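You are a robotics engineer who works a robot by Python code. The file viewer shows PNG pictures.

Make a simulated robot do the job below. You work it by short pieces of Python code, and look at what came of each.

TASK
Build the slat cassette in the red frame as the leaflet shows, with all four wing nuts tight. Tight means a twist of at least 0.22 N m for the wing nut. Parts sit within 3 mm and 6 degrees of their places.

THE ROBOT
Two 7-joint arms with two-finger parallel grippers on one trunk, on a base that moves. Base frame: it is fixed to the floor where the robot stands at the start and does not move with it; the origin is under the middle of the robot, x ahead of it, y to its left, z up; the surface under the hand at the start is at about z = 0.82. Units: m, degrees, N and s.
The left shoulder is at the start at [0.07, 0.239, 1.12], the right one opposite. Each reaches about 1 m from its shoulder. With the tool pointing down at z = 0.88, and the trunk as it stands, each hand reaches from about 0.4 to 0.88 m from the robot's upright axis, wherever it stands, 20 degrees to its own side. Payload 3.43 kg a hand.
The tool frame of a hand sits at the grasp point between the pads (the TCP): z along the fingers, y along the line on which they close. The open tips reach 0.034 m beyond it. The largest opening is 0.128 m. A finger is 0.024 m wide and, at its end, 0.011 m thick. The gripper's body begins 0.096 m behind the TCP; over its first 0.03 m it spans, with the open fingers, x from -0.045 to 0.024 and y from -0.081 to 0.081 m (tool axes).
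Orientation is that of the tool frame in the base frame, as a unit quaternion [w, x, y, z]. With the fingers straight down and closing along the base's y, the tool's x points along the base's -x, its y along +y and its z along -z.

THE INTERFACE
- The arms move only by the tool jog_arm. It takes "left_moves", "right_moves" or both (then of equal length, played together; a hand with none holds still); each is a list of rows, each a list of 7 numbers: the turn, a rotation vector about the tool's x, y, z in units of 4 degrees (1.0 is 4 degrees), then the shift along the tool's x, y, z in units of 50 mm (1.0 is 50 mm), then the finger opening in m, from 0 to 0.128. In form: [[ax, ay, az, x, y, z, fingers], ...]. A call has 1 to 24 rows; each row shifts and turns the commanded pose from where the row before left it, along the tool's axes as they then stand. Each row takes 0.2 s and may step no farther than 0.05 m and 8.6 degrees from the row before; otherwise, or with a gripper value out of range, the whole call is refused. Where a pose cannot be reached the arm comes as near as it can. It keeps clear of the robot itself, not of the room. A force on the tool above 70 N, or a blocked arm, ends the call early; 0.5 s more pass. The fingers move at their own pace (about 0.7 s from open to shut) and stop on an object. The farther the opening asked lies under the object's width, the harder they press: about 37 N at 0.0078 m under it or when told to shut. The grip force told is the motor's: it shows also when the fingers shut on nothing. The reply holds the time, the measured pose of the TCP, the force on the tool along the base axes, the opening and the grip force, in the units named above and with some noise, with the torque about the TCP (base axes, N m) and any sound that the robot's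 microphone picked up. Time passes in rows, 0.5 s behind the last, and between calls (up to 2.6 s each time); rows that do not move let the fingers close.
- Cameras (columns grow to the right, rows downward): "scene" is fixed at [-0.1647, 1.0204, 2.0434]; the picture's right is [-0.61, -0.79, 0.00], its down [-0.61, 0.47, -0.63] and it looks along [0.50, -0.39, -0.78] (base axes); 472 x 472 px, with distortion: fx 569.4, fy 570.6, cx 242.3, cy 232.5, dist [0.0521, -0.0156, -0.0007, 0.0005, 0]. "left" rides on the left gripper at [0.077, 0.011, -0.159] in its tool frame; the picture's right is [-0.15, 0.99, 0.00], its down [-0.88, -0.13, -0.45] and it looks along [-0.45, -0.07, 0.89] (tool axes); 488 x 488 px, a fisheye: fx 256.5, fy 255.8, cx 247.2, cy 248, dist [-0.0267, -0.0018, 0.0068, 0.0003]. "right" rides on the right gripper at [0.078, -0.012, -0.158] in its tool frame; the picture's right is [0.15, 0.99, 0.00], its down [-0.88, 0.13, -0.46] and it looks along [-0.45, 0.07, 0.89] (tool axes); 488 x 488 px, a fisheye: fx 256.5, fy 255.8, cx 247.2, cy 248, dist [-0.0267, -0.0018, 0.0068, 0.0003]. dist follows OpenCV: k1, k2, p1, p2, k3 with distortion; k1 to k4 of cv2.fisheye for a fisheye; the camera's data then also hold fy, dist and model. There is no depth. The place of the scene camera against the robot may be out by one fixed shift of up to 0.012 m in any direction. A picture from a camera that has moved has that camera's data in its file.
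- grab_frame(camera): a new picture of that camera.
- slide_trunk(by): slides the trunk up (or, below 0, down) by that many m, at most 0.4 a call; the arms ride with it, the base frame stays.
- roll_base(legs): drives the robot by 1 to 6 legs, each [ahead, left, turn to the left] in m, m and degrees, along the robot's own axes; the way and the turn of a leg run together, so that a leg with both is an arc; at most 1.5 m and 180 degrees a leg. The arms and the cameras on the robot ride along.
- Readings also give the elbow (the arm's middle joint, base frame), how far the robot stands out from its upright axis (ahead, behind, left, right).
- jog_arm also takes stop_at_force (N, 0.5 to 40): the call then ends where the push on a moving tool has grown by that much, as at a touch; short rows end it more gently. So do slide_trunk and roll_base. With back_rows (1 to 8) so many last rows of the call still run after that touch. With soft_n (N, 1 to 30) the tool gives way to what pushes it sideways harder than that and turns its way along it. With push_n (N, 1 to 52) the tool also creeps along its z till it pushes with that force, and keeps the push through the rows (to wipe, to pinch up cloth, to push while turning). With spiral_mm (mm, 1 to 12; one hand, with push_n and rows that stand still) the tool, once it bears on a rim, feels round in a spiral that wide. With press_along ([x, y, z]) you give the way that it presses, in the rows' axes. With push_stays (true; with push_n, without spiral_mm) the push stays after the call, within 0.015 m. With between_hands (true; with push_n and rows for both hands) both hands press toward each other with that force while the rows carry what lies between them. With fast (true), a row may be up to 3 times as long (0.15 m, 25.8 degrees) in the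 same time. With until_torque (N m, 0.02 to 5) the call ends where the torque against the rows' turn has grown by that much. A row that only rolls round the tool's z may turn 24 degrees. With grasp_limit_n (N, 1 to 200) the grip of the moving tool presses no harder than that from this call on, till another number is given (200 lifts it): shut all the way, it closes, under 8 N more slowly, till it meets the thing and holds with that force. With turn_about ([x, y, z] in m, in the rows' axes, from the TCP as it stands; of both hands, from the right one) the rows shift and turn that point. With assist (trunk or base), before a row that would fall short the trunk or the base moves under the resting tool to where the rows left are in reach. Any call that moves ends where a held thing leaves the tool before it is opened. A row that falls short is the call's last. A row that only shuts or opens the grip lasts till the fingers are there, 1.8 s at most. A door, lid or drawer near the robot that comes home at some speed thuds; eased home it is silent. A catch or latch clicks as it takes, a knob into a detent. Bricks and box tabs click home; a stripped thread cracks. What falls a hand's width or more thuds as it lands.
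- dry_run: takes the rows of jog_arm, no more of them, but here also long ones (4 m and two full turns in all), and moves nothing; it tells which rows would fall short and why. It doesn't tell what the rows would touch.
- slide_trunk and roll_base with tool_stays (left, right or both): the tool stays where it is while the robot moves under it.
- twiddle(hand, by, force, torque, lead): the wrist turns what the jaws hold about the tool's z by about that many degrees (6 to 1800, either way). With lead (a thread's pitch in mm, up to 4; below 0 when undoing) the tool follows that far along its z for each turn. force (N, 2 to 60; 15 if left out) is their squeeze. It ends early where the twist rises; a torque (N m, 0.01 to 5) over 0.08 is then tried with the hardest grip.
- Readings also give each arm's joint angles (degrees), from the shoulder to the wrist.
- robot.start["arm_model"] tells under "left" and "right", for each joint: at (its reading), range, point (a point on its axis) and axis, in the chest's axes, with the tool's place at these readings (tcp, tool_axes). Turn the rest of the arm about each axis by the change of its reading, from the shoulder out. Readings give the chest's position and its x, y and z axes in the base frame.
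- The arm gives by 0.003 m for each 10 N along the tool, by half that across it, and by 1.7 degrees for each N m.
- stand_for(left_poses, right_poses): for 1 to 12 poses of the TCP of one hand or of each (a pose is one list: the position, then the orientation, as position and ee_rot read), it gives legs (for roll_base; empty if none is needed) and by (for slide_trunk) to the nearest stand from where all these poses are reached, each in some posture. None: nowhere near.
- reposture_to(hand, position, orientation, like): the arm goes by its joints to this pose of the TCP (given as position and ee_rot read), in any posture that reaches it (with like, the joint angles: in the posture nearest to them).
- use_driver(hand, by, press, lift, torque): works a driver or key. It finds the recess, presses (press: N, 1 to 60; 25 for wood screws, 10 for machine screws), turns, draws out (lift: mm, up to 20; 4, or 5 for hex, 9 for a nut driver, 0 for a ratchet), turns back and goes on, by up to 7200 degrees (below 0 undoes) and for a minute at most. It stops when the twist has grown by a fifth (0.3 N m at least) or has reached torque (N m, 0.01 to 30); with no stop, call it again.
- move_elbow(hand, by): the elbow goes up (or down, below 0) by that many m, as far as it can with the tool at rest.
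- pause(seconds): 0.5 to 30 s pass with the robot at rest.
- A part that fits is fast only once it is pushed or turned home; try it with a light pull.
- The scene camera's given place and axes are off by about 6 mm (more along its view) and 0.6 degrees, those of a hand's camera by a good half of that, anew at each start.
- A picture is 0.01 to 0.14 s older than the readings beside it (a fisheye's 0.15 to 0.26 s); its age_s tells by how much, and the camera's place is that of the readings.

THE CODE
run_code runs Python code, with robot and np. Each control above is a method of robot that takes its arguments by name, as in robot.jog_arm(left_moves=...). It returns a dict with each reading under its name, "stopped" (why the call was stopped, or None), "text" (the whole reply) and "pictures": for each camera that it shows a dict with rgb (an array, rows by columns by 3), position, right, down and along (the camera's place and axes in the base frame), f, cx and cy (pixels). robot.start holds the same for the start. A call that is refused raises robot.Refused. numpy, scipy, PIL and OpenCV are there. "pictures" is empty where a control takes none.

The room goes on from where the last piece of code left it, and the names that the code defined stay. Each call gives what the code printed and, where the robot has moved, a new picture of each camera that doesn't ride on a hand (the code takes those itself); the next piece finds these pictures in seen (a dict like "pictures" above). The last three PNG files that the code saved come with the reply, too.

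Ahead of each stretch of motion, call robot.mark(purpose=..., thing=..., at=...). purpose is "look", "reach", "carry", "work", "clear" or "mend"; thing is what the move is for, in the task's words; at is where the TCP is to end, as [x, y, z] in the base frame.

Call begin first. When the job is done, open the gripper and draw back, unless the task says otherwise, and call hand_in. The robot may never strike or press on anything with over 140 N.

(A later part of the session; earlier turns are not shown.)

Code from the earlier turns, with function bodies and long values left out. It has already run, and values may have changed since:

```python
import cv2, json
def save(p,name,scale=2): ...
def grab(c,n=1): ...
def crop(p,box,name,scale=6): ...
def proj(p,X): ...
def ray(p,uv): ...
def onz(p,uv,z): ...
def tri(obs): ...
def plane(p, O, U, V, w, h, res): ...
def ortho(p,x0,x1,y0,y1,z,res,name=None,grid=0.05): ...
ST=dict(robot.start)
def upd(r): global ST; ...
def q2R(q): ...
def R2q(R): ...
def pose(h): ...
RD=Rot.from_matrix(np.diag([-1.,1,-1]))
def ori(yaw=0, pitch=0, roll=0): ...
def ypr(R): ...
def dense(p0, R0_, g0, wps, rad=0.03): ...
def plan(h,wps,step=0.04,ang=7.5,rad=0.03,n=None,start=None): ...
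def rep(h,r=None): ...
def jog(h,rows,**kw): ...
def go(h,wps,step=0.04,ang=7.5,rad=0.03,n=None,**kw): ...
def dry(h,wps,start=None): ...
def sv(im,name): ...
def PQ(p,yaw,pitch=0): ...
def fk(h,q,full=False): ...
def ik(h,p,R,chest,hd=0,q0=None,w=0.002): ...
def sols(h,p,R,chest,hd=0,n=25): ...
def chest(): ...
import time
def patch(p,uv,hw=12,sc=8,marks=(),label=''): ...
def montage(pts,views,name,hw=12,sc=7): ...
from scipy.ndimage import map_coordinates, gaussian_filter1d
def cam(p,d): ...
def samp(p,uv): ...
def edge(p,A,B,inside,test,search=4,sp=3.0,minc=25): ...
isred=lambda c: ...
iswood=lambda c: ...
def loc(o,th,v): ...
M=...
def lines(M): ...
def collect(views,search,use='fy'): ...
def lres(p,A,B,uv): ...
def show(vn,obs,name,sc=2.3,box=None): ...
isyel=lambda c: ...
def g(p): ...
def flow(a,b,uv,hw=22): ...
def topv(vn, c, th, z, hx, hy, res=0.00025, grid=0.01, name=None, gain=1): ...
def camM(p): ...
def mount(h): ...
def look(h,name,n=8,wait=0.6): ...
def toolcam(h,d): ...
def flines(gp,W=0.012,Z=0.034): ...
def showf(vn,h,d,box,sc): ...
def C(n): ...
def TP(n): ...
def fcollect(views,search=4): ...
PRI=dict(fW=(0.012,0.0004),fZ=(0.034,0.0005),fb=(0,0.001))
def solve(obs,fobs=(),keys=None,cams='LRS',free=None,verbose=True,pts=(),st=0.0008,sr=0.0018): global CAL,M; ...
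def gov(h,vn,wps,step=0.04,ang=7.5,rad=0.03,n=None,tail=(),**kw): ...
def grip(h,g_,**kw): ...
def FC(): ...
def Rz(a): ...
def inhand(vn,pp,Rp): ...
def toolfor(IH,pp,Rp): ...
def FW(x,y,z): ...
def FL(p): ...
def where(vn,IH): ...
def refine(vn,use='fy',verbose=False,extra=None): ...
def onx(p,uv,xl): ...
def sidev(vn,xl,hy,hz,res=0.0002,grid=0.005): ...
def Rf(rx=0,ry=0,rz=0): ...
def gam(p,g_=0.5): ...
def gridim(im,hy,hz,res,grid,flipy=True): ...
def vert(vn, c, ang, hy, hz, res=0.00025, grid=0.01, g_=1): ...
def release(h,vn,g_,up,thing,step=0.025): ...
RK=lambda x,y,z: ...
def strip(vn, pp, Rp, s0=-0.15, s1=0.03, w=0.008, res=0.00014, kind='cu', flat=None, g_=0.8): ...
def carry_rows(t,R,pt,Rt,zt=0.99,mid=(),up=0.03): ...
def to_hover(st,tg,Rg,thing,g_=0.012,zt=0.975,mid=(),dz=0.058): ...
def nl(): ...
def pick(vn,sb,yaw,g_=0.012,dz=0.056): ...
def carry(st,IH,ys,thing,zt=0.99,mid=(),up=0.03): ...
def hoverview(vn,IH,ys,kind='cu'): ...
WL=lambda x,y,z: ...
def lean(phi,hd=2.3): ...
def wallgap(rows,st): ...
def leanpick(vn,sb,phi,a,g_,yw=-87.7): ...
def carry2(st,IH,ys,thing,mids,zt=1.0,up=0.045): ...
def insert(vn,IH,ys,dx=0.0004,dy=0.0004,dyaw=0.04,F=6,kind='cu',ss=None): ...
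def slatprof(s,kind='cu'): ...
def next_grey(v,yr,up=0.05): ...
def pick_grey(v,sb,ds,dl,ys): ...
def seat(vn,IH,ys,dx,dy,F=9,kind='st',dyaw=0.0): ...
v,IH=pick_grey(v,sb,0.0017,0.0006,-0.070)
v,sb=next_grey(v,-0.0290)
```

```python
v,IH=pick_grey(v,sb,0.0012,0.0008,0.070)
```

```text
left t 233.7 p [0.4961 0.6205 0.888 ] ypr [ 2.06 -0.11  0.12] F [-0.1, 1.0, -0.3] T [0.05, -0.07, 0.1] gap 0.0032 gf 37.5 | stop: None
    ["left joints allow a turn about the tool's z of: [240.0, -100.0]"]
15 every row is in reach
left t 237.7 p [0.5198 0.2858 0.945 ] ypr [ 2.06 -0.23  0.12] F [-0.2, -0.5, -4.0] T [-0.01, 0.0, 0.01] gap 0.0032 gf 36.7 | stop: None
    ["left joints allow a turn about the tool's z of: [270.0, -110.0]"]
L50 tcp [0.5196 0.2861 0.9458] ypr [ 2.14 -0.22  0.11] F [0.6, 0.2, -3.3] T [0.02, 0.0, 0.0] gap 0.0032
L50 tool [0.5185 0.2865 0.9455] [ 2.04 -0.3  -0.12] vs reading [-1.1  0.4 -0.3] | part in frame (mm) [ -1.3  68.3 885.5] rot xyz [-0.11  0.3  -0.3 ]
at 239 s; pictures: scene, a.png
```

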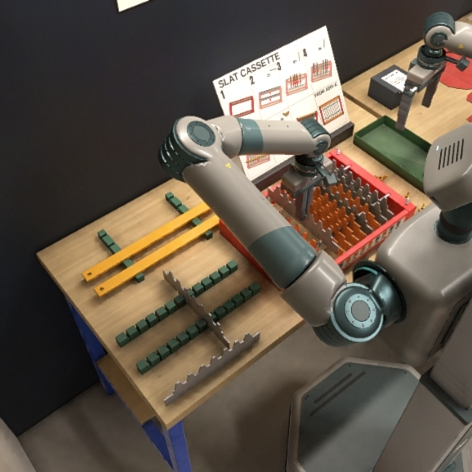

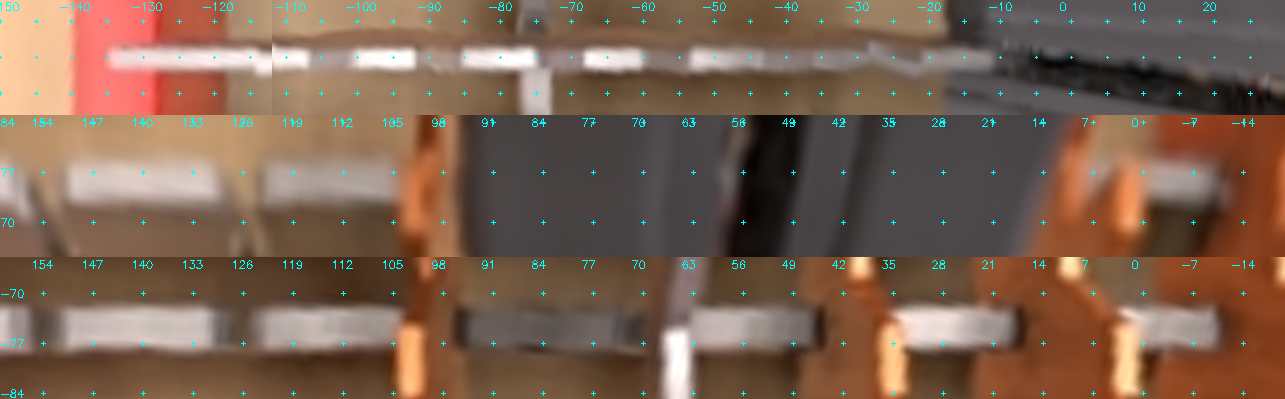

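```python
v,pp=insert(v,IH,0.070,dx=0.0004,dy=0.0003,kind='st',F=7)
```

```text
left t 241.3 p [0.5213 0.2885 0.9053] ypr [2.41 0.12 0.34] F [-1.4, 1.9, -2.6] T [0.05, 0.02, -0.14] gap 0.0032 gf 37.0 | stop: stopped in row 11 (left hand): the force on the tool changed by as much as was asked; the commanded pose now lies on the row's line, as far along as the tool got
    ["left joints allow a turn about the tool's z of: [270.0, -100.0]", "stopped in row 11 (left hand): the force on the tool changed by as much as was asked; the commanded pose now lies on the row's line, as far along as the tool got"]
L51 tcp [0.5214 0.2884 0.9053] ypr [2.54 0.14 0.38] F [-1.2, 1.2, -4.2] T [0.03, 0.02, -0.07] gap 0.0032
L51 tool [0.5201 0.2883 0.906 ] [2.32 0.06 0.13] vs reading [-1.3 -0.1  0.7] | part in frame (mm) [  0.7  70.4 846. ] rot xyz [ 0.13 -0.06 -0.02]
[-0.64, 1.04, -3.16]
at 242 s; pictures: scene, b.png
```

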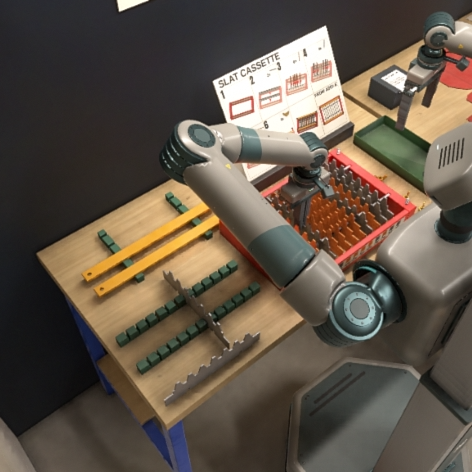

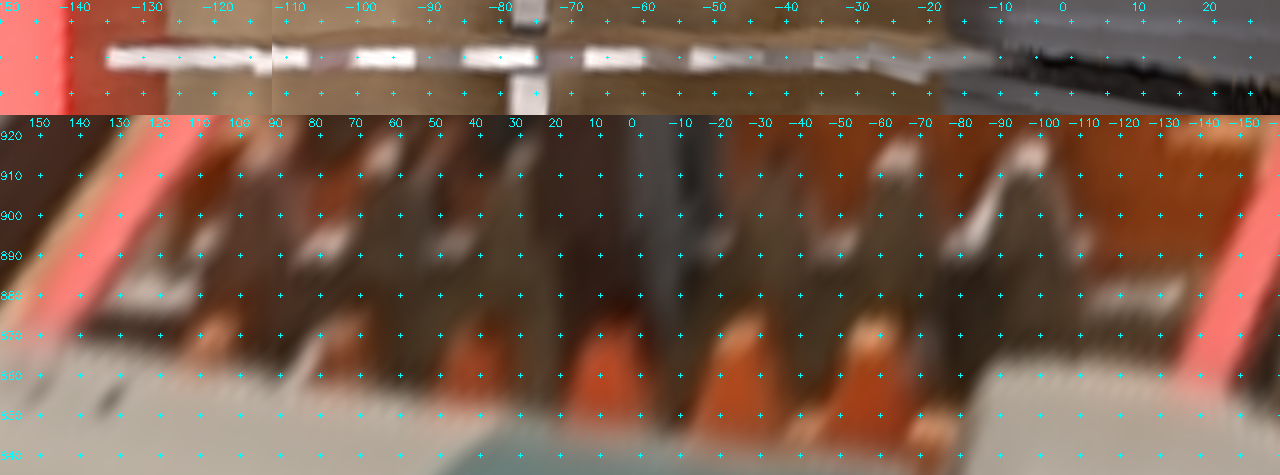

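```python
v,sb=next_grey(v,-0.0005)
```

```text
left t 243.4 p [0.5208 0.2868 0.9536] ypr [2.41 0.24 0.34] F [-0.4, -0.1, -0.1] T [0.06, -0.01, 0.02] gap 0.0098 gf 0.1 | stop: None
    ["left joints allow a turn about the tool's z of: [280.0, -120.0]"]
10 every row is in reach
left t 245.8 p [0.493  0.6501 0.9401] ypr [2.41 0.12 0.23] F [0.3, 0.2, 0.6] T [0.02, 0.03, 0.01] gap 0.0098 gf 0.0 | stop: None
    ["left joints allow a turn about the tool's z of: [230.0, -110.0]"]
L52 tcp [0.4927 0.6502 0.9402] ypr [2.38 0.26 0.37] F [0.9, 0.7, 0.7] T [-0.03, 0.02, 0.01] gap 0.0098
[0.49351638 0.65044986 0.93966616] [2.39 0.32 0.37] [126.8, 72.3, -122.1, 134.4, 99.4, -85.1, 61.2]
at 247 s; pictures: scene, b.png, a.png
```

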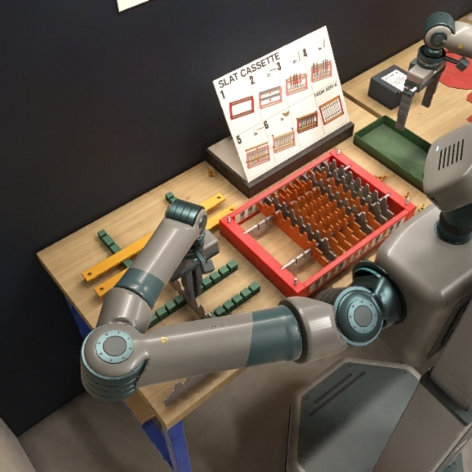

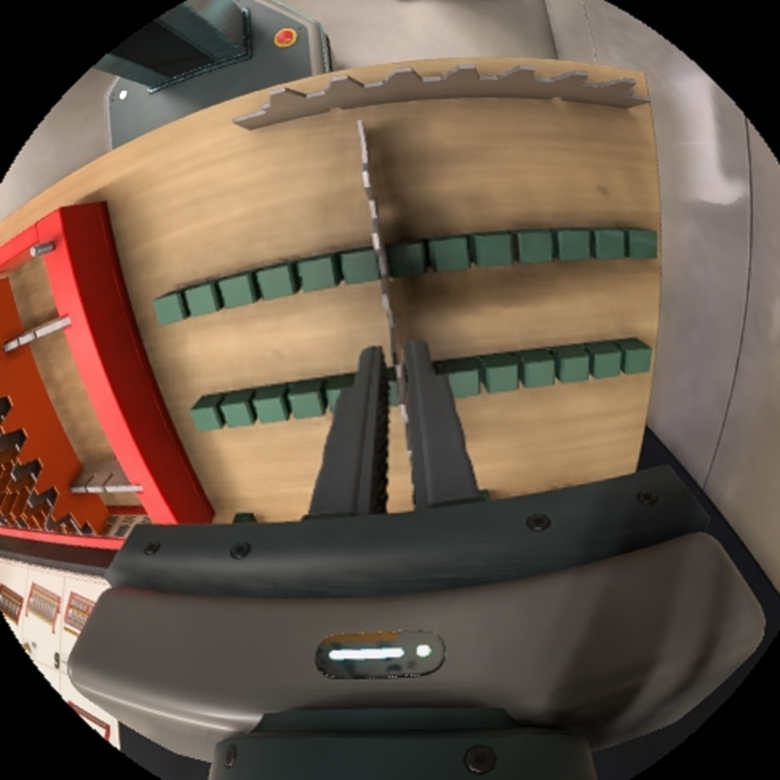

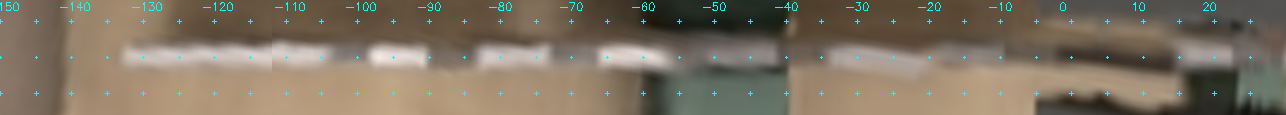

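```python
v,IH=pick_grey(v,sb,0.0018,0.0003,0.126)
```

```text
left t 248.8 p [0.4957 0.6489 0.8871] ypr [ 2.52 -0.12 -0.23] F [-1.0, 1.5, -0.3] T [0.1, -0.09, 0.0] gap 0.0028 gf 36.7 | stop: None
    ["left joints allow a turn about the tool's z of: [230.0, -110.0]"]
15 every row is in reach
left t 253.1 p [0.5191 0.3423 0.9454] ypr [ 2.52 -0.24 -0.34] F [-0.3, 0.2, -2.8] T [-0.02, 0.0, -0.01] gap 0.0028 gf 37.0 | stop: None
    ["left joints allow a turn about the tool's z of: [270.0, -100.0]"]
L53 tcp [0.5192 0.3423 0.9455] ypr [ 2.46 -0.16 -0.2 ] F [-0.6, 0.2, -3.5] T [0.03, 0.0, 0.0] gap 0.0028
L53 tool [0.5174 0.3429 0.9458] [ 2.34 -0.12 -0.38] vs reading [-1.8  0.6  0.3] | part in frame (mm) [  0.  124.5 885.8] rot xyz [-0.38  0.12 -0.01]
at 254 s; pictures: scene, a.png
```

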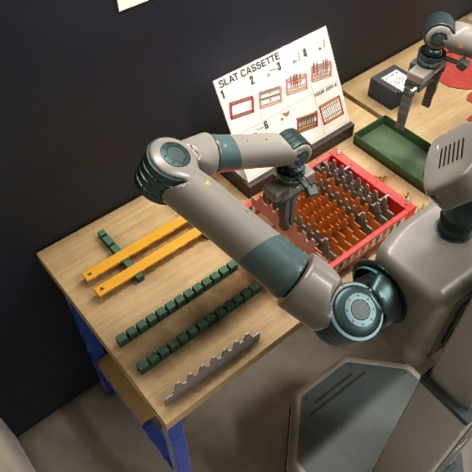

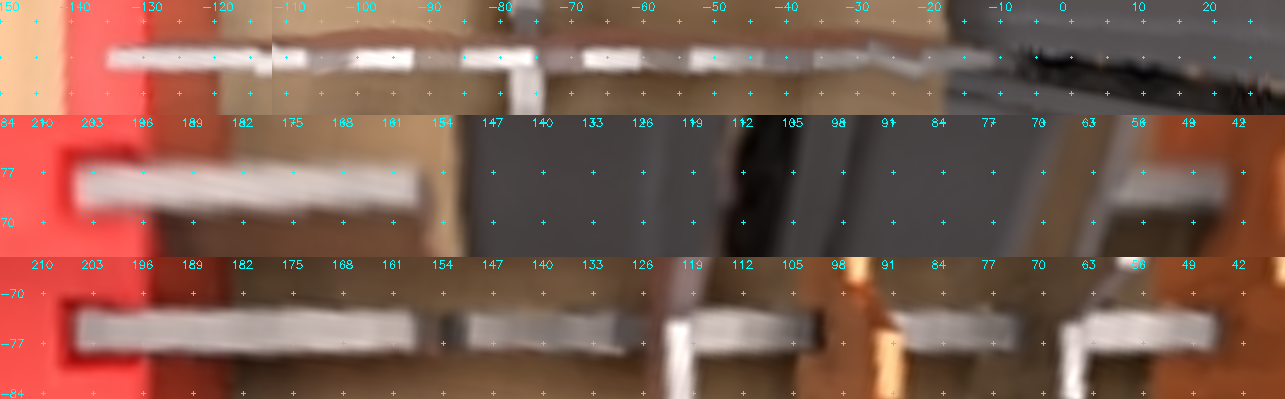

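```python
v,pp=insert(v,IH,0.126,dx=0.0002,dy=0.0002,kind='st',F=7)
ch,hd=chest(); sbE=RK(-0.160,0.058,0.8195)
for dz in(0,0.1,0.2):
  for pit in (0,-12,-20):
    out=[]
    for z in(0.88,0.935,0.99):
        q,e,mg=ik('left',[sbE[0],sbE[1]+0.0,z],ori(-88.6,pit),ch+[0,0,dz],0,[110,90,-110,135,90,-90,-35]); out.append((np.round(q).astype(int).tolist(),round(e,3)))
    print(dz,pit,out)
for pit in (15,25):
    out=[]
    for z in(0.88,0.935,0.99):
        q,e,mg=ik('left',[sbE[0],sbE[1]-0.056*np.sin(np.radians(pit))*-1,z],ori(-88.6,pit),ch,0,[110,90,-110,135,90,-90,-35]); out.append((np.round(q).astype(int).tolist(),round(e,3)))
    print(0,pit,out)
```

```text
left t 256.8 p [0.5172 0.3441 0.9064] ypr [2.41 0.12 0.23] F [-0.5, 0.8, -2.9] T [0.02, 0.0, -0.05] gap 0.0028 gf 35.9 | stop: stopped in row 11 (left hand): the force on the tool changed by as much as was asked; the commanded pose now lies on the row's line, as far along as the tool got
    ["left joints allow a turn about the tool's z of: [270.0, -70.0]", "stopped in row 11 (left hand): the force on the tool changed by as much as was asked; the commanded pose now lies on the row's line, as far along as the tool got"]
L54 tcp [0.5172 0.3441 0.9066] ypr [2.36 0.08 0.18] F [-0.2, 0.0, -3.2] T [0.06, -0.03, -0.03] gap 0.0028
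L54 tool [0.517  0.3441 0.9054] [2.22 0.11 0.01] vs reading [-0.2  0.  -1.2] | part in frame (mm) [ -0.1 126.1 845.4] rot xyz [ 0.01 -0.11 -0.13]
[-0.21, 0.91, -3.34]
0 0 [([110, 101, -110, 144, 95, -93, -45], np.float64(0.02)), ([120, 100, -106, 144, 105, -102, -42], np.float64(0.019)), ([126, 97, -98, 144, 115, -109, -37], np.float64(0.013))]
0 -12 [([117, 92, -120, 144, 91, -99, -35], np.float64(0.033)), ([129, 92, -118, 144, 102, -107, -34], np.float64(0.032)), ([138, 90, -114, 144, 113, -113, -30], np.float64(0.026))]
0 -20 [([118, 83, -125, 144, 90, -101, -26], np.float64(0.039)), ([130, 84, -124, 144, 101, -108, -27], np.float64(0.039)), ([141, 83, -121, 144, 111, -113, -26], np.float64(0.034))]
0.1 0 [([83, 97, -110, 144, 72, -73, -40], np.float64(0.011)), ([100, 100, -112, 144, 85, -84, -45], np.float64(0.018)), ([112, 101, -109, 144, 97, -95, -44], np.float64(0.02))]
0.1 -12 [([91, 87, -120, 144, 68, -84, -28], np.float64(0.024)), ([106, 90, -121, 144, 82, -92, -33], np.float64(0.03)), ([119, 92, -119, 144, 93, -101, -35], np.float64(0.033))]
0.1 -20 [([92, 78, -124, 144, 66, -91, -17], np.float64(0.03)), ([106, 81, -125, 144, 80, -96, -23], np.float64(0.037)), ([120, 83, -125, 144, 92, -102, -26], np.float64(0.039))]
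0.2 0 [([11, 88, -59, 140, 49, -63, -28], np.float64(0.0)), ([53, 93, -93, 144, 59, -66, -31], np.float64(0.003)), ([86, 98, -111, 144, 75, -75, -41], np.float64(0.013))]
0.2 -12 [([28, 81, -75, 143, 41, -82, -19], np.float64(0.0)), ([76, 84, -115, 144, 56, -80, -22], np.float64(0.015)), ([94, 88, -120, 144, 71, -85, -29], np.float64(0.026))]
0.2 -20 [([40, 75, -89, 144, 38, -93, -12], np.float64(0.0)), ([78, 76, -121, 144, 54, -89, -12], np.float64(0.02)), ([95, 79, -125, 144, 69, -91, -19], np.float64(0.031))]
0 15 [([48, 113, -65, 142, 102, -61, -61], np.float64(0.0)), ([54, 115, -58, 142, 111, -70, -62], np.float64(0.0)), ([54, 116, -48, 140, 120, -77, -62], np.float64(0.0))]
0 25 [([57, 114, -75, 135, 114, -61, -76], np.float64(0.0)), ([70, 115, -73, 135, 119, -74, -72], np.float64(0.0)), ([75, 114, -66, 134, 125, -84, -67], np.float64(0.0))]
at 257 s; pictures: scene, b.png
```

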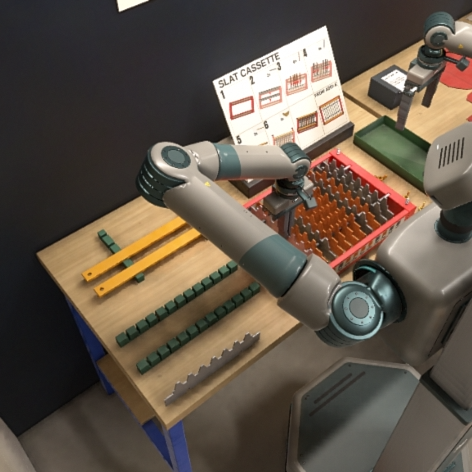

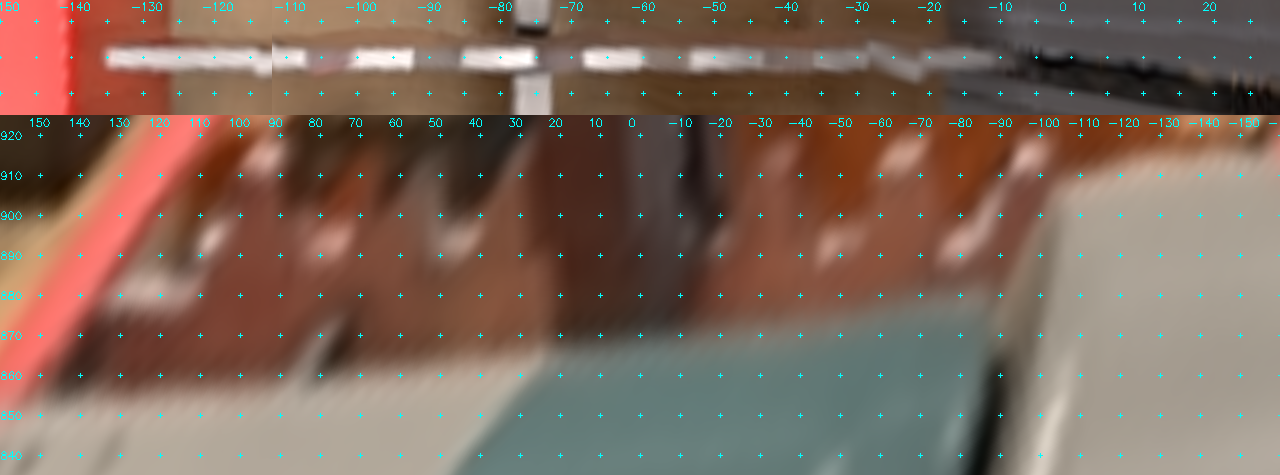

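```python
st=release('left',v,0.010,0.07,'slat')
p_before=pose('left')[0]
robot.mark(purpose='reach',thing='grey slat at the front edge',at=[round(float(u),4) for u in sbE+[0,0,0.058]])
r=upd(robot.roll_base(legs=[[-0.09,0,0]])); rep('left',r); print(ST['robot x, y, heading'])
yw=1.4-90; sb=sbE.copy(); tg=sb+[0,0,0.114]
st=pose('left')
rows=plan('left',[([0.40,0.52,0.975],ori(-50)),(np.array([tg[0],tg[1],0.97]),ori(yw)),(tg,ori(yw))],step=0.045,rad=0.04,start=st)
d=robot.dry_run(left_moves=rows)['text']; print(len(rows),d)
if 'every row' in d:
    jog('left',rows)
    v=nl(); look('left',v,wait=0.8); t,R=TP(v); print(t,ypr(R),ST['left_joint angles']); save(globals()[v],'b.png',1.6)
    sv(strip(v,sb,Rz(yw),kind='st',w=0.012),'a.png')
```

```text
left t 259.1 p [0.5171 0.344  0.976 ] ypr [2.41 0.12 0.34] F [0.5, 0.7, -0.1] T [0.0, 0.01, 0.0] gap 0.0097 gf 0.1 | stop: None
    ["left joints allow a turn about the tool's z of: [270.0, -110.0]"]
left t 260.9 p [0.4274 0.3433 0.9746] ypr [ 2.41 -0.11  0.12] F [-0.1, -1.4, -0.1] T [0.0, 0.01, -0.02] gap 0.0097 gf 0.0 | stop: None
[-0.0081, 0.2792, -0.2]
14 every row is in reach
left t 264.2 p [0.3385 0.7045 0.9332] ypr [-88.38   0.     0.16] F [0.1, -0.2, -0.2] T [0.01, -0.01, 0.01] gap 0.0097 gf 0.1 | stop: None
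    ["left joints allow a turn about the tool's z of: [130.0, -200.0]"]
L55 tcp [0.3394 0.7026 0.933 ] ypr [-88.46  -0.08   0.03] F [0.3, -0.8, 1.1] T [-0.03, 0.0, 0.0] gap 0.0097
[0.33891918 0.70299154 0.93236843] [-88.46  -0.02   0.04] [114.5, 88.2, -105.1, 140.1, 97.6, -95.4, -36.2]
at 265 s; pictures: scene, b.png, a.png
```

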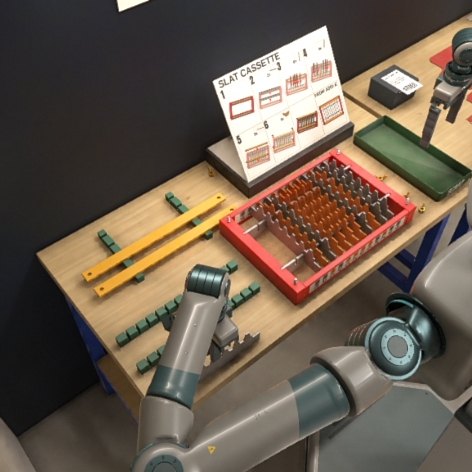

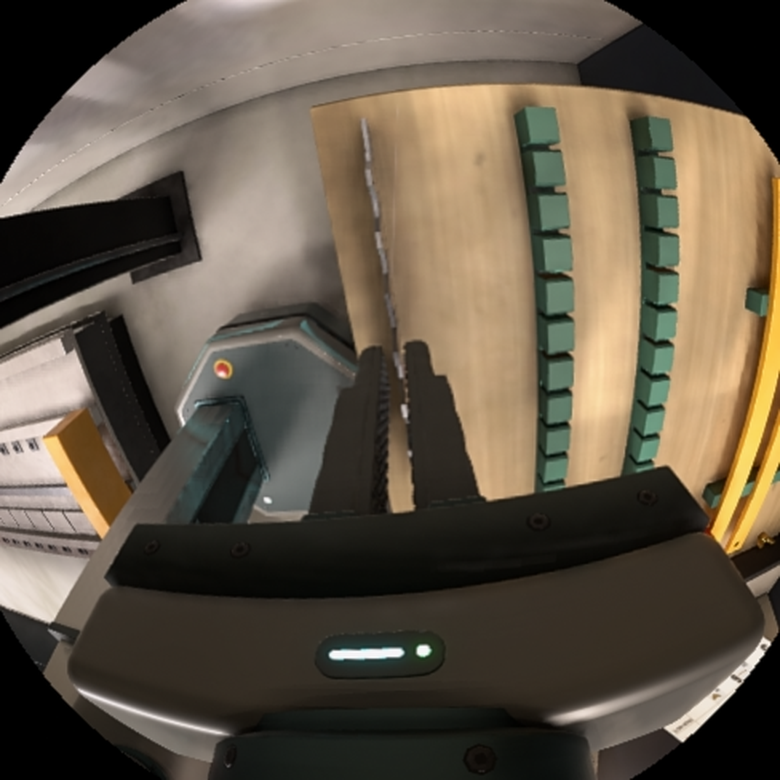

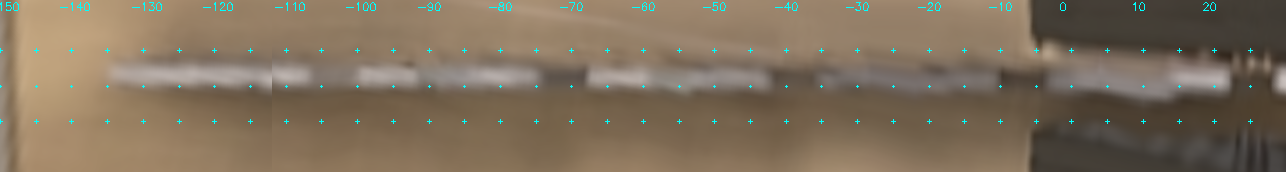

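```python
sb=sb+Rz(yw).apply([0.0004,0.0013,0]); yw-=0.2
st=pick(v,sb,yw,g_=0.010,dz=0.060); IH=(np.array([0,0,0.060]),RD.inv()); print(ST['left_joint angles'])
if 0.002<ST['left_finger_gap']<0.004:
    carry2(st,IH,0.154,'grey slat',[([0.36,0.685,0.985],ori(-85))],zt=0.992,up=0.03)
    v=nl(); look('left',v,wait=0.8); hoverview(v,IH,0.154,'st'); print(ST['left_joint angles'])
```

```text
left t 267.7 p [0.338  0.7006 0.8799] ypr [-88.87   0.08   0.08] F [0.3, 1.1, 0.0] T [0.0, -0.01, -0.09] gap 0.0027 gf 37.9 | stop: None
    ["left joints allow a turn about the tool's z of: [130.0, -200.0]"]
[107.5, 88.5, -109.0, 141.0, 89.0, -88.5, -36.4]
18 every row is in reach wall 0.3774
left t 271.8 p [0.5141 0.3709 0.9452] ypr [ 2.06  0.11 -0.23] F [-0.5, 0.3, -2.2] T [0.01, 0.01, 0.01] gap 0.0027 gf 36.5 | stop: None
    ["left joints allow a turn about the tool's z of: [250.0, -110.0]"]
L56 tcp [0.514  0.3717 0.9447] ypr [ 2.05  0.01 -0.12] F [0.8, -0.2, -3.1] T [-0.01, -0.02, 0.01] gap 0.0027
L56 tool [0.5128 0.3703 0.9452] [ 2.    0.05 -0.19] vs reading [-1.2 -1.4  0.5] | part in frame (mm) [ -3.2 152.2 885.2] rot xyz [-0.19 -0.04 -0.34]
[113.6, 27.3, -111.0, 114.3, 105.5, -72.9, 83.0]
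at 273 s; pictures: scene, a.png
```

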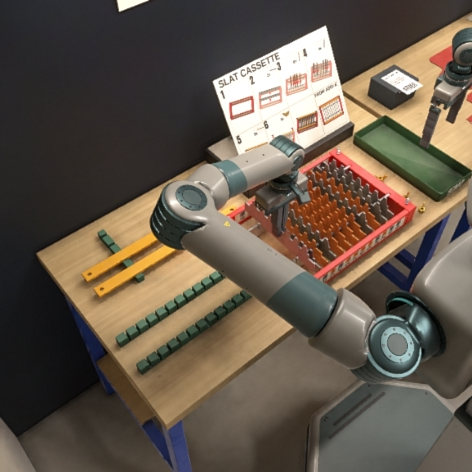

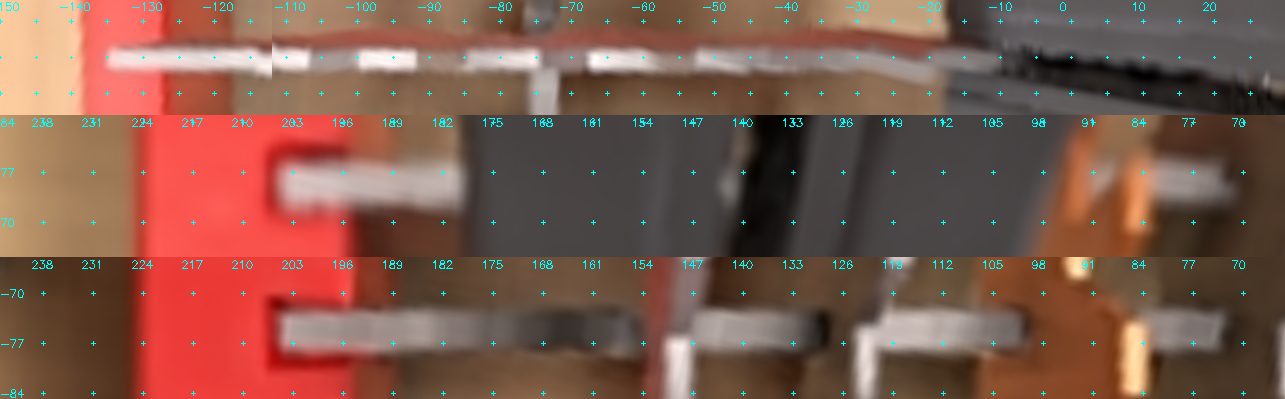

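```python
v,pp=insert(v,IH,0.154,dx=0.0001,dy=0.0,kind='st',F=7)
```

```text
left t 275.7 p [0.5166 0.3729 0.9042] ypr [ 2.52 -0.    0.  ] F [-1.6, 1.0, -2.9] T [0.03, -0.05, -0.05] gap 0.0027 gf 36.6 | stop: stopped in row 12 (left hand): the force on the tool changed by as much as was asked; the commanded pose now lies on the row's line, as far along as the tool got
    ["left joints allow a turn about the tool's z of: [250.0, -90.0]", "stopped in row 12 (left hand): the force on the tool changed by as much as was asked; the commanded pose now lies on the row's line, as far along as the tool got"]
L57 tcp [0.5167 0.3729 0.9043] ypr [ 2.47 -0.04  0.  ] F [-1.7, 1.5, -2.8] T [0.03, -0.02, -0.09] gap 0.0027
L57 tool [0.5162 0.372  0.9039] [ 2.24 -0.03 -0.21] vs reading [-0.5 -0.9 -0.4] | part in frame (mm) [  0.2 153.8 843.9] rot xyz [-0.21  0.03 -0.1 ]
[-1.39, 1.08, -3.05]
at 276 s; pictures: scene, b.png
```

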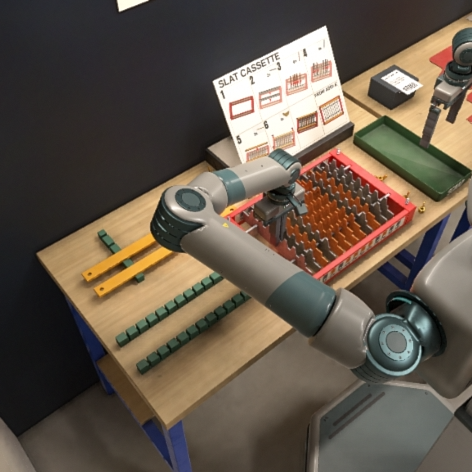

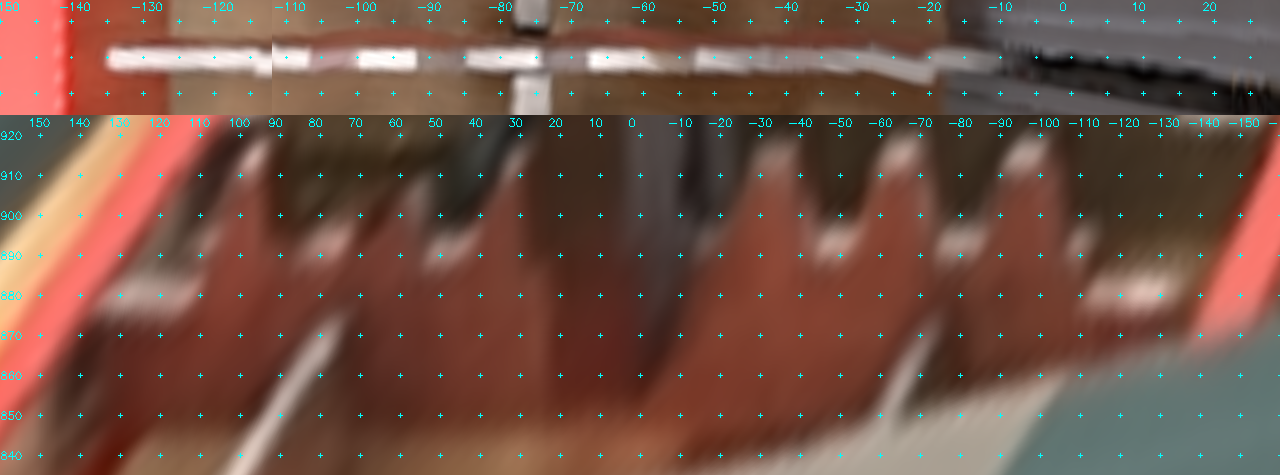

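```python
def YB(k): return (M['y%dx'%k],M['y%dy'%k]),M['y%dth'%k]
rows=[]
for k in(1,2):
    c,a=YB(k)
    rows.append(np.hstack([topv(u,c,a,M['yz'],(-0.018,0.018),(0.19,0.23),0.00012,0.005)[:299,:330] for u in('L28','L4')]+[topv(u,c,a,M['yz'],(-0.018,0.018),(-0.23,-0.19),0.00012,0.005)[:299,:330] for u in('L5','L10')]))
sv(np.vstack(rows),'a.png')
def studview(u,sx,sy,w=0.014,res=0.00011):
    p=C(u); c=FW(sx*0.130,sy*0.2095,0); d=c[:2]-p['position'][:2]; a=np.degrees(np.arctan2(d[1],d[0]))
    im=vert(p,c[:2],a,(-w,w),(0.868,0.908),res,0.005); cv2.putText(im,'%s %d'%(u,a-M['fth']),(20,30),0,0.45,(255,255,255),1); return im[:360,:250]
sv(np.vstack([np.hstack([studview(u,*s) for u,s in [('L5',(-1,1)),('L13',(1,1)),('L19',(1,1)),('L20',(-1,-1)),('L49',(-1,1))]]),np.hstack([studview(u,*s) for u,s in [('L13',(-1,1)),('L5',(1,1)),('R4',(-1,-1)),('R0',(1,-1)),('L52',(-1,1))]])]),'b.png')
sv(np.vstack([np.hstack([topv(u,FC(),M['fth'],z,(sx*0.13-0.014,sx*0.13+0.014),(sy*0.2095-0.014,sy*0.2095+0.014),0.00011,0.005)[:250,:250] for u,sx,sy in [('L41',-1,-1),('L45',-1,-1),('L20',-1,-1),('L57',-1,1),('L39',-1,1)]]) for z in(0.8767,0.897,0.901)]),'c.png')
```

```text
at 276 s; pictures: a.png, b.png, c.png
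```

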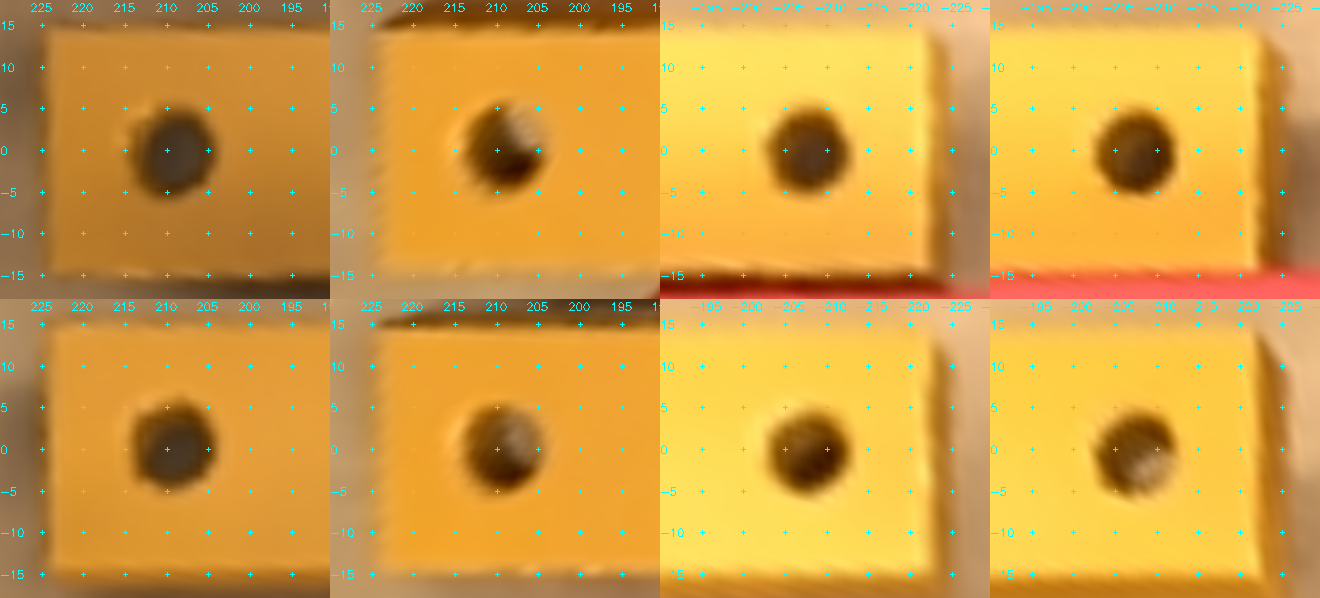

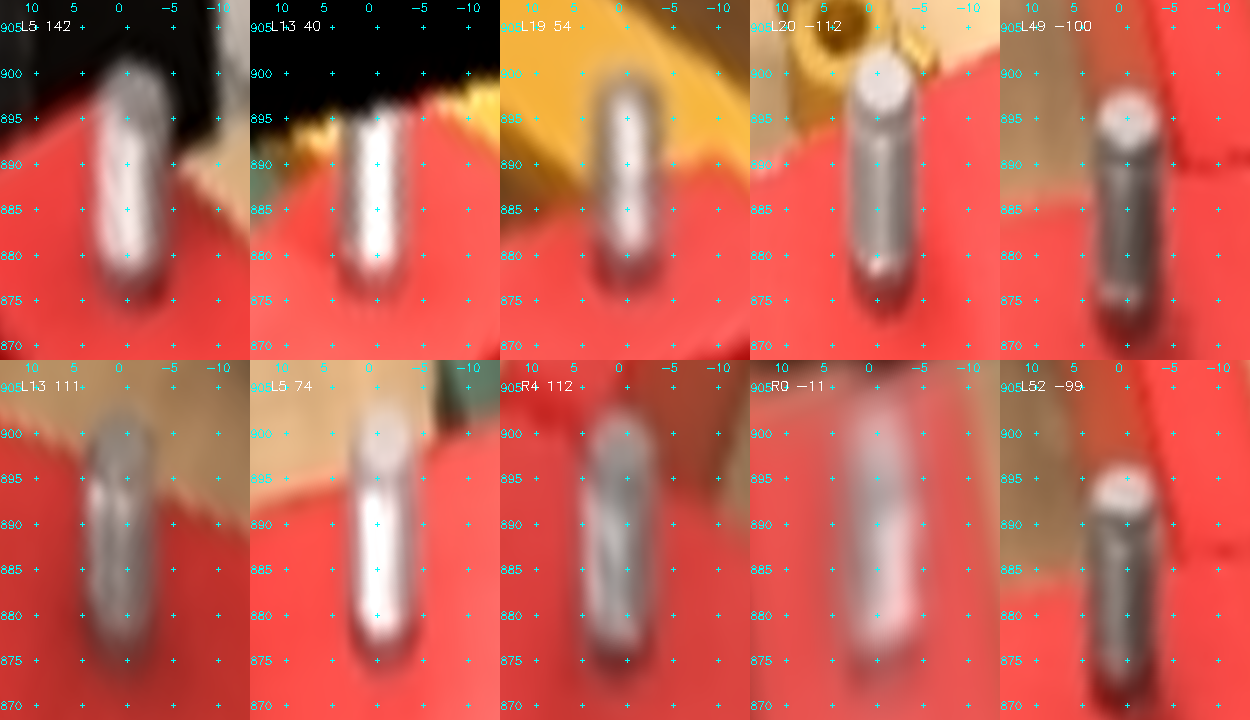

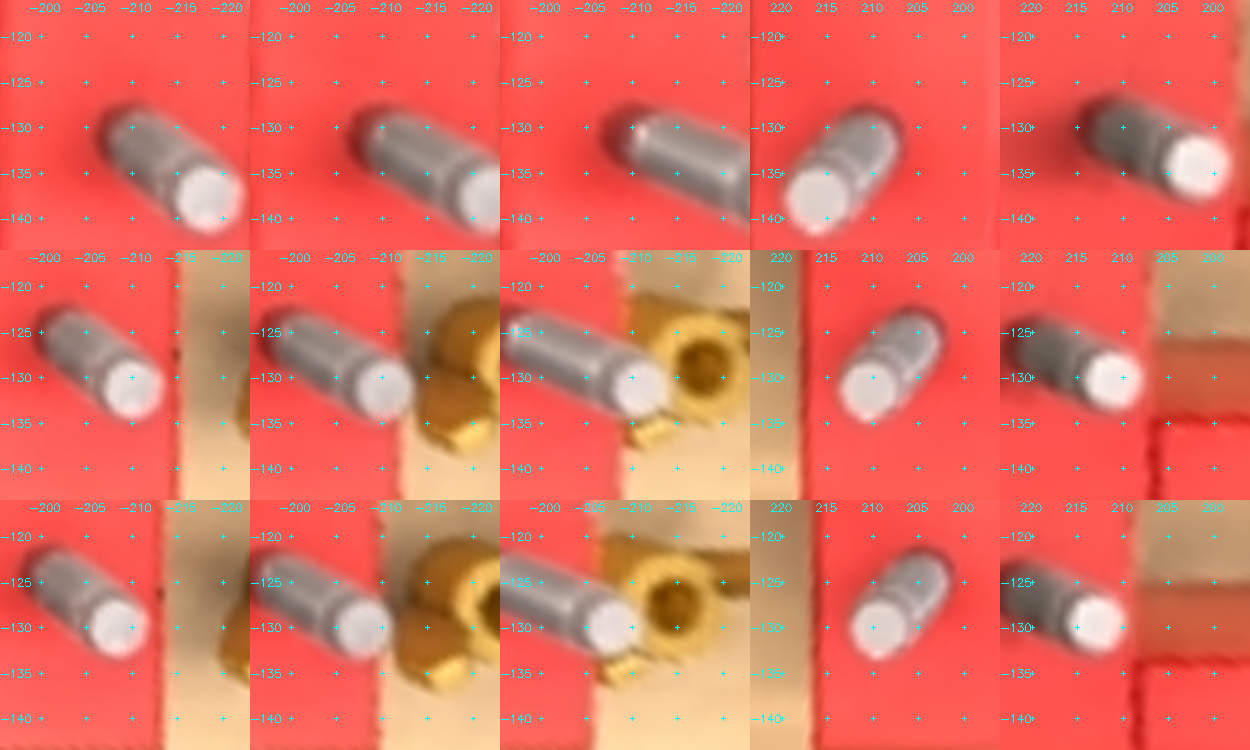

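```python
S6=grab('scene',16)
def blob(p,uv,r=4,dark=True):
    g_=p['rgb'][...,0]*0.6+p['rgb'][...,1]*0.4; u,v_=uv
    for _ in range(4):
        a,b=np.meshgrid(np.arange(-r,r+.01,.25),np.arange(-r,r+.01,.25)); I=map_coordinates(g_,[v_+b,u+a],order=3); rr=np.hypot(a,b)
        bg=np.median(I[(rr>r*0.8)&(rr<=r)]); w=np.clip((bg-I if dark else I-bg)-0.15*np.abs(bg-I).max(),0,None)*(rr<r*0.9)
        u+=(w*a).sum()/w.sum(); v_+=(w*b).sum()/w.sum()
    return np.array([u,v_])
for k in(1,2):
    c,a=YB(k)
    for u,r_ in(('S6',3),('S3',3),('L2',4.5),('L1',3.5)):
        p=C(u); H=[]
        for s in(1,-1):
            uv=blob(p,proj(p,loc(c,a,[0,s*0.2085,0.847]))[0],r_); H.append(onz(p,uv,0.847)[0])
        print(k,u,[np.round(loc((0,0),-a,h-[c[0],c[1],0])[:2]*1e3,1) for h in H],np.linalg.norm(H[0]-H[1]).round(4))
sv(np.vstack([np.hstack([topv('S6',FC(),M['fth'],z,(sx*0.131-0.02,sx*0.131+0.02),(sy*0.21-0.02,sy*0.21+0.02),0.00013,0.005)[:300,:300] for sx,sy in[(1,1),(1,-1),(-1,1),(-1,-1)]]) for z in(0.897,)]+[np.hstack([topv('S5',FC(),M['fth'],z,(sx*0.131-0.02,sx*0.131+0.02),(sy*0.21-0.02,sy*0.21+0.02),0.00013,0.005)[:300,:300] for sx,sy in[(1,1),(1,-1),(-1,1),(-1,-1)]]) for z in(0.897,)]),'a.png')
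sv(np.vstack([vert(u,loc(*YB(2),[-0.0148,0,0])[:2],YB(2)[1],(0.12,0.24),(0.83,0.86),0.0001,0.005) for u in('L28',)]+[vert(u,loc(*YB(2),[0.0148,0,0])[:2],YB(2)[1],(0.12,0.24),(0.83,0.86),0.0001,0.005) for u in('L32','L12')]),'b.png')
```

```text
1 S6 [array([  1.1, 209.8]), array([   1. , -210.3])] 0.4201
1 S3 [array([  1.2, 209.9]), array([   1.2, -210.3])] 0.4202
1 L2 [array([ -0.2, 209.9]), array([  -0.4, -212. ])] 0.4218
1 L1 [array([  0.7, 213.3]), array([   1.9, -206.9])] 0.4201
2 S6 [array([  1. , 209.4]), array([ -19. , -188.5])] 0.3984
2 S3 [array([  0.6, 209.5]), array([   1.7, -210.7])] 0.4202
2 L2 [array([ -0.1, 209.5]), array([  -0.3, -212.3])] 0.4218
code92:8: RuntimeWarning: invalid value encountered in scalar divide
  u+=(w*a).sum()/w.sum(); v_+=(w*b).sum()/w.sum()
2 L1 [array([  1.8, 212.7]), array([nan, nan])] nan
at 276 s; pictures: a.png, b.png
```

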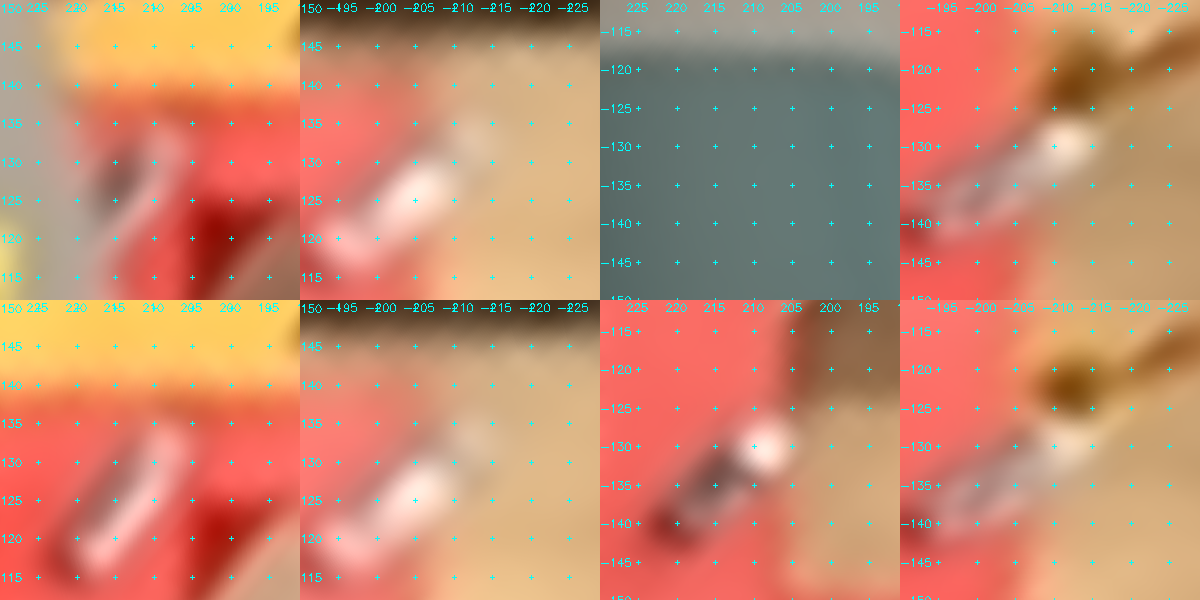

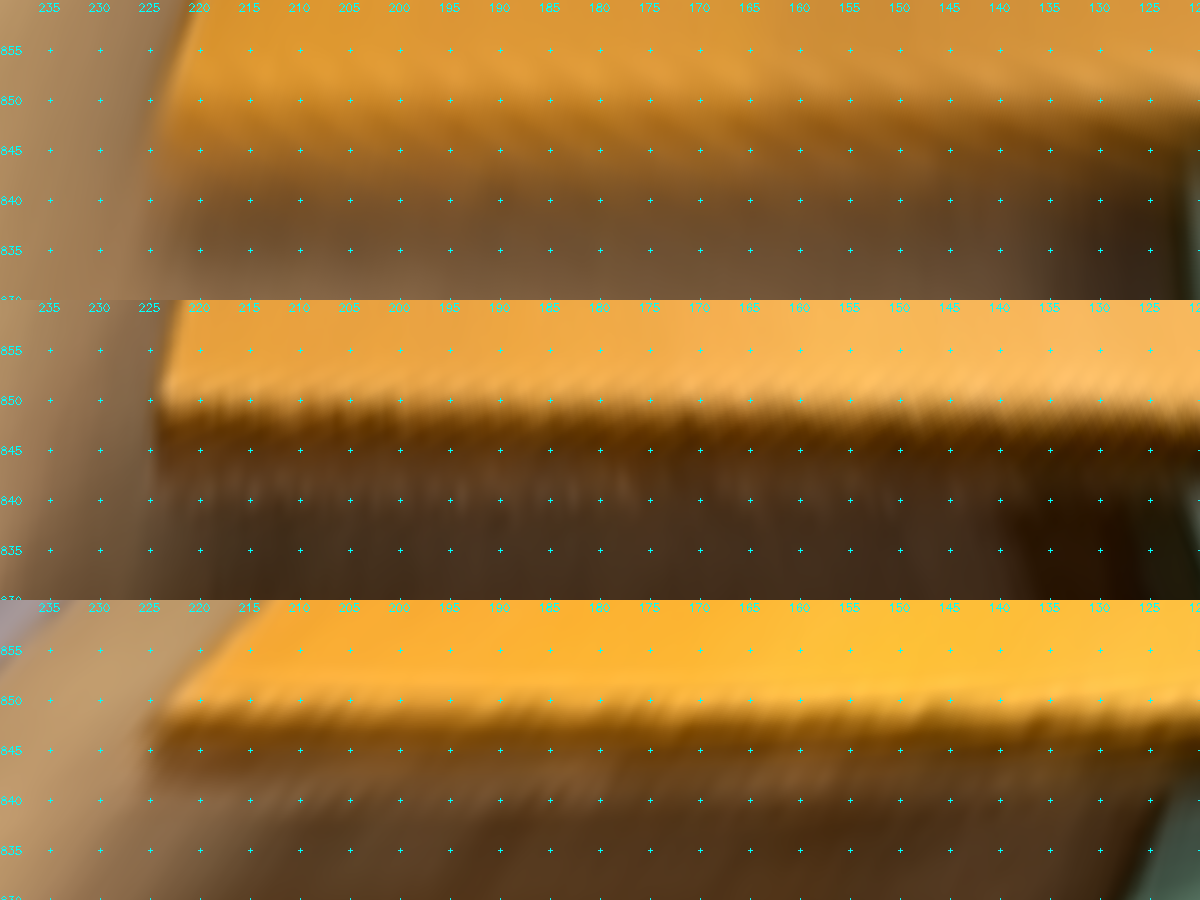

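```python
t0=time.time()
M['yt']=0.006; PRI['yt']=(0.006,0.0003); M['yh']=0.21; PRI['yh']=(0.21,0.0002); M['sx']=0.131; M['sy']=0.21; PRI['sy']=(0.21,0.0002); M['sz']=0.897
LV=['L0','L2','L3','L4','L5','L10','L13','L16','L19','L20','L25','L28','L31','L35','L37','L40','L41','L42','L56','L57']
VW=LV+['R0','R4','R7','S0','S2']
obs=collect(VW,2.2)
def holeX(k,s): return lambda m: loc((m['y%dx'%k],m['y%dy'%k]),m['y%dth'%k],[0,s*m['yh'],m['yz']])
def studX(sx,sy): return lambda m: loc((m['fx'],m['fy']),m['fth'],[sx*m['sx'],sy*m['sy'],m['sz']])
pts=[];ims=[]
for u,lst in dict(L0=[(1,-1),(2,-1)],L2=[(1,1),(2,1),(1,-1),(2,-1)],L3=[(1,1),(2,1)],L4=[(1,1),(2,1)],L5=[(1,-1),(2,-1)],L10=[(1,-1),(2,-1)],L28=[(1,1),(2,1)],L31=[(1,1),(2,1)],S0=[(1,1),(2,1)],S2=[(1,-1),(2,-1)]).items():
    for k,s in lst:
        p=C(u); X=holeX(k,s)(M)
        # centre of the hole's rim in a top view
        res=0.0002; im=plane(p,X+[0.011,0.011,0],[0,-1,0],[-1,0,0],0.022,0.022,res); R_=im[...,0]; bg=np.percentile(R_,70); lo=np.percentile(R_,4)
        yel=im[...,0]-im[...,2]; bgy=np.percentile(yel,70); m_=(yel<bgy-0.33*(bgy-np.percentile(yel,4))).astype(np.uint8)
        cs,_=cv2.findContours(m_,cv2.RETR_EXTERNAL,cv2.CHAIN_APPROX_NONE); cs=min(cs,key=lambda c_:np.linalg.norm(c_.mean(0)-55)-0.05*len(c_)); mm=cv2.moments(cv2.convexHull(cs)); cu,cv_=mm['m10']/mm['m00'],mm['m01']/mm['m00']
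        Xm=X+[0.011-cv_*res,0.011-cu*res,0]; pts.append((u,holeX(k,s),proj(p,Xm)[0]))
        im=np.clip(im,0,255).astype(np.uint8).copy(); cv2.circle(im,(int(cu),int(cv_)),25,(0,255,255),1); cv2.putText(im,u,(0,10),0,0.4,(0,0,0),1); ims.append(im[:109,:109])
for u,sx,sy in [('L41',-1,-1),('L20',-1,-1),('L40',-1,-1),('L57',-1,1),('L42',-1,1),('L56',-1,1)]:
    p=C(u); X=studX(sx,sy)(M); res=0.0002; im=plane(p,X+[0.011,0.011,0],[0,-1,0],[-1,0,0],0.022,0.022,res); B_=im[...,2].copy(); B_[np.hypot(*np.mgrid[-55:B_.shape[0]-55,-55:B_.shape[1]-55])>28]=0
    m_=(B_>0.87*np.percentile(B_[B_>0],95)).astype(np.uint8); cs,_=cv2.findContours(m_,cv2.RETR_EXTERNAL,cv2.CHAIN_APPROX_NONE); mm=cv2.moments(max(cs,key=cv2.contourArea)); cu,cv_=mm['m10']/mm['m00'],mm['m01']/mm['m00']
    pts.append((u,studX(sx,sy),proj(p,X+[0.011-cv_*res,0.011-cu*res,0])[0]))
    im=np.clip(im,0,255).astype(np.uint8).copy(); cv2.circle(im,(int(cu),int(cv_)),16,(0,255,255),1); cv2.putText(im,u,(0,10),0,0.4,(0,0,0),1); ims.append(im[:109,:109])
while len(ims)%10: ims.append(ims[0]*0)
sv(np.vstack([np.hstack(ims[i:i+10]) for i in range(0,len(ims),10)]),'a.png'); print(time.time()-t0,len(obs))
```

```text
5.83950138092041 233
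at 276 s; pictures: a.png
```

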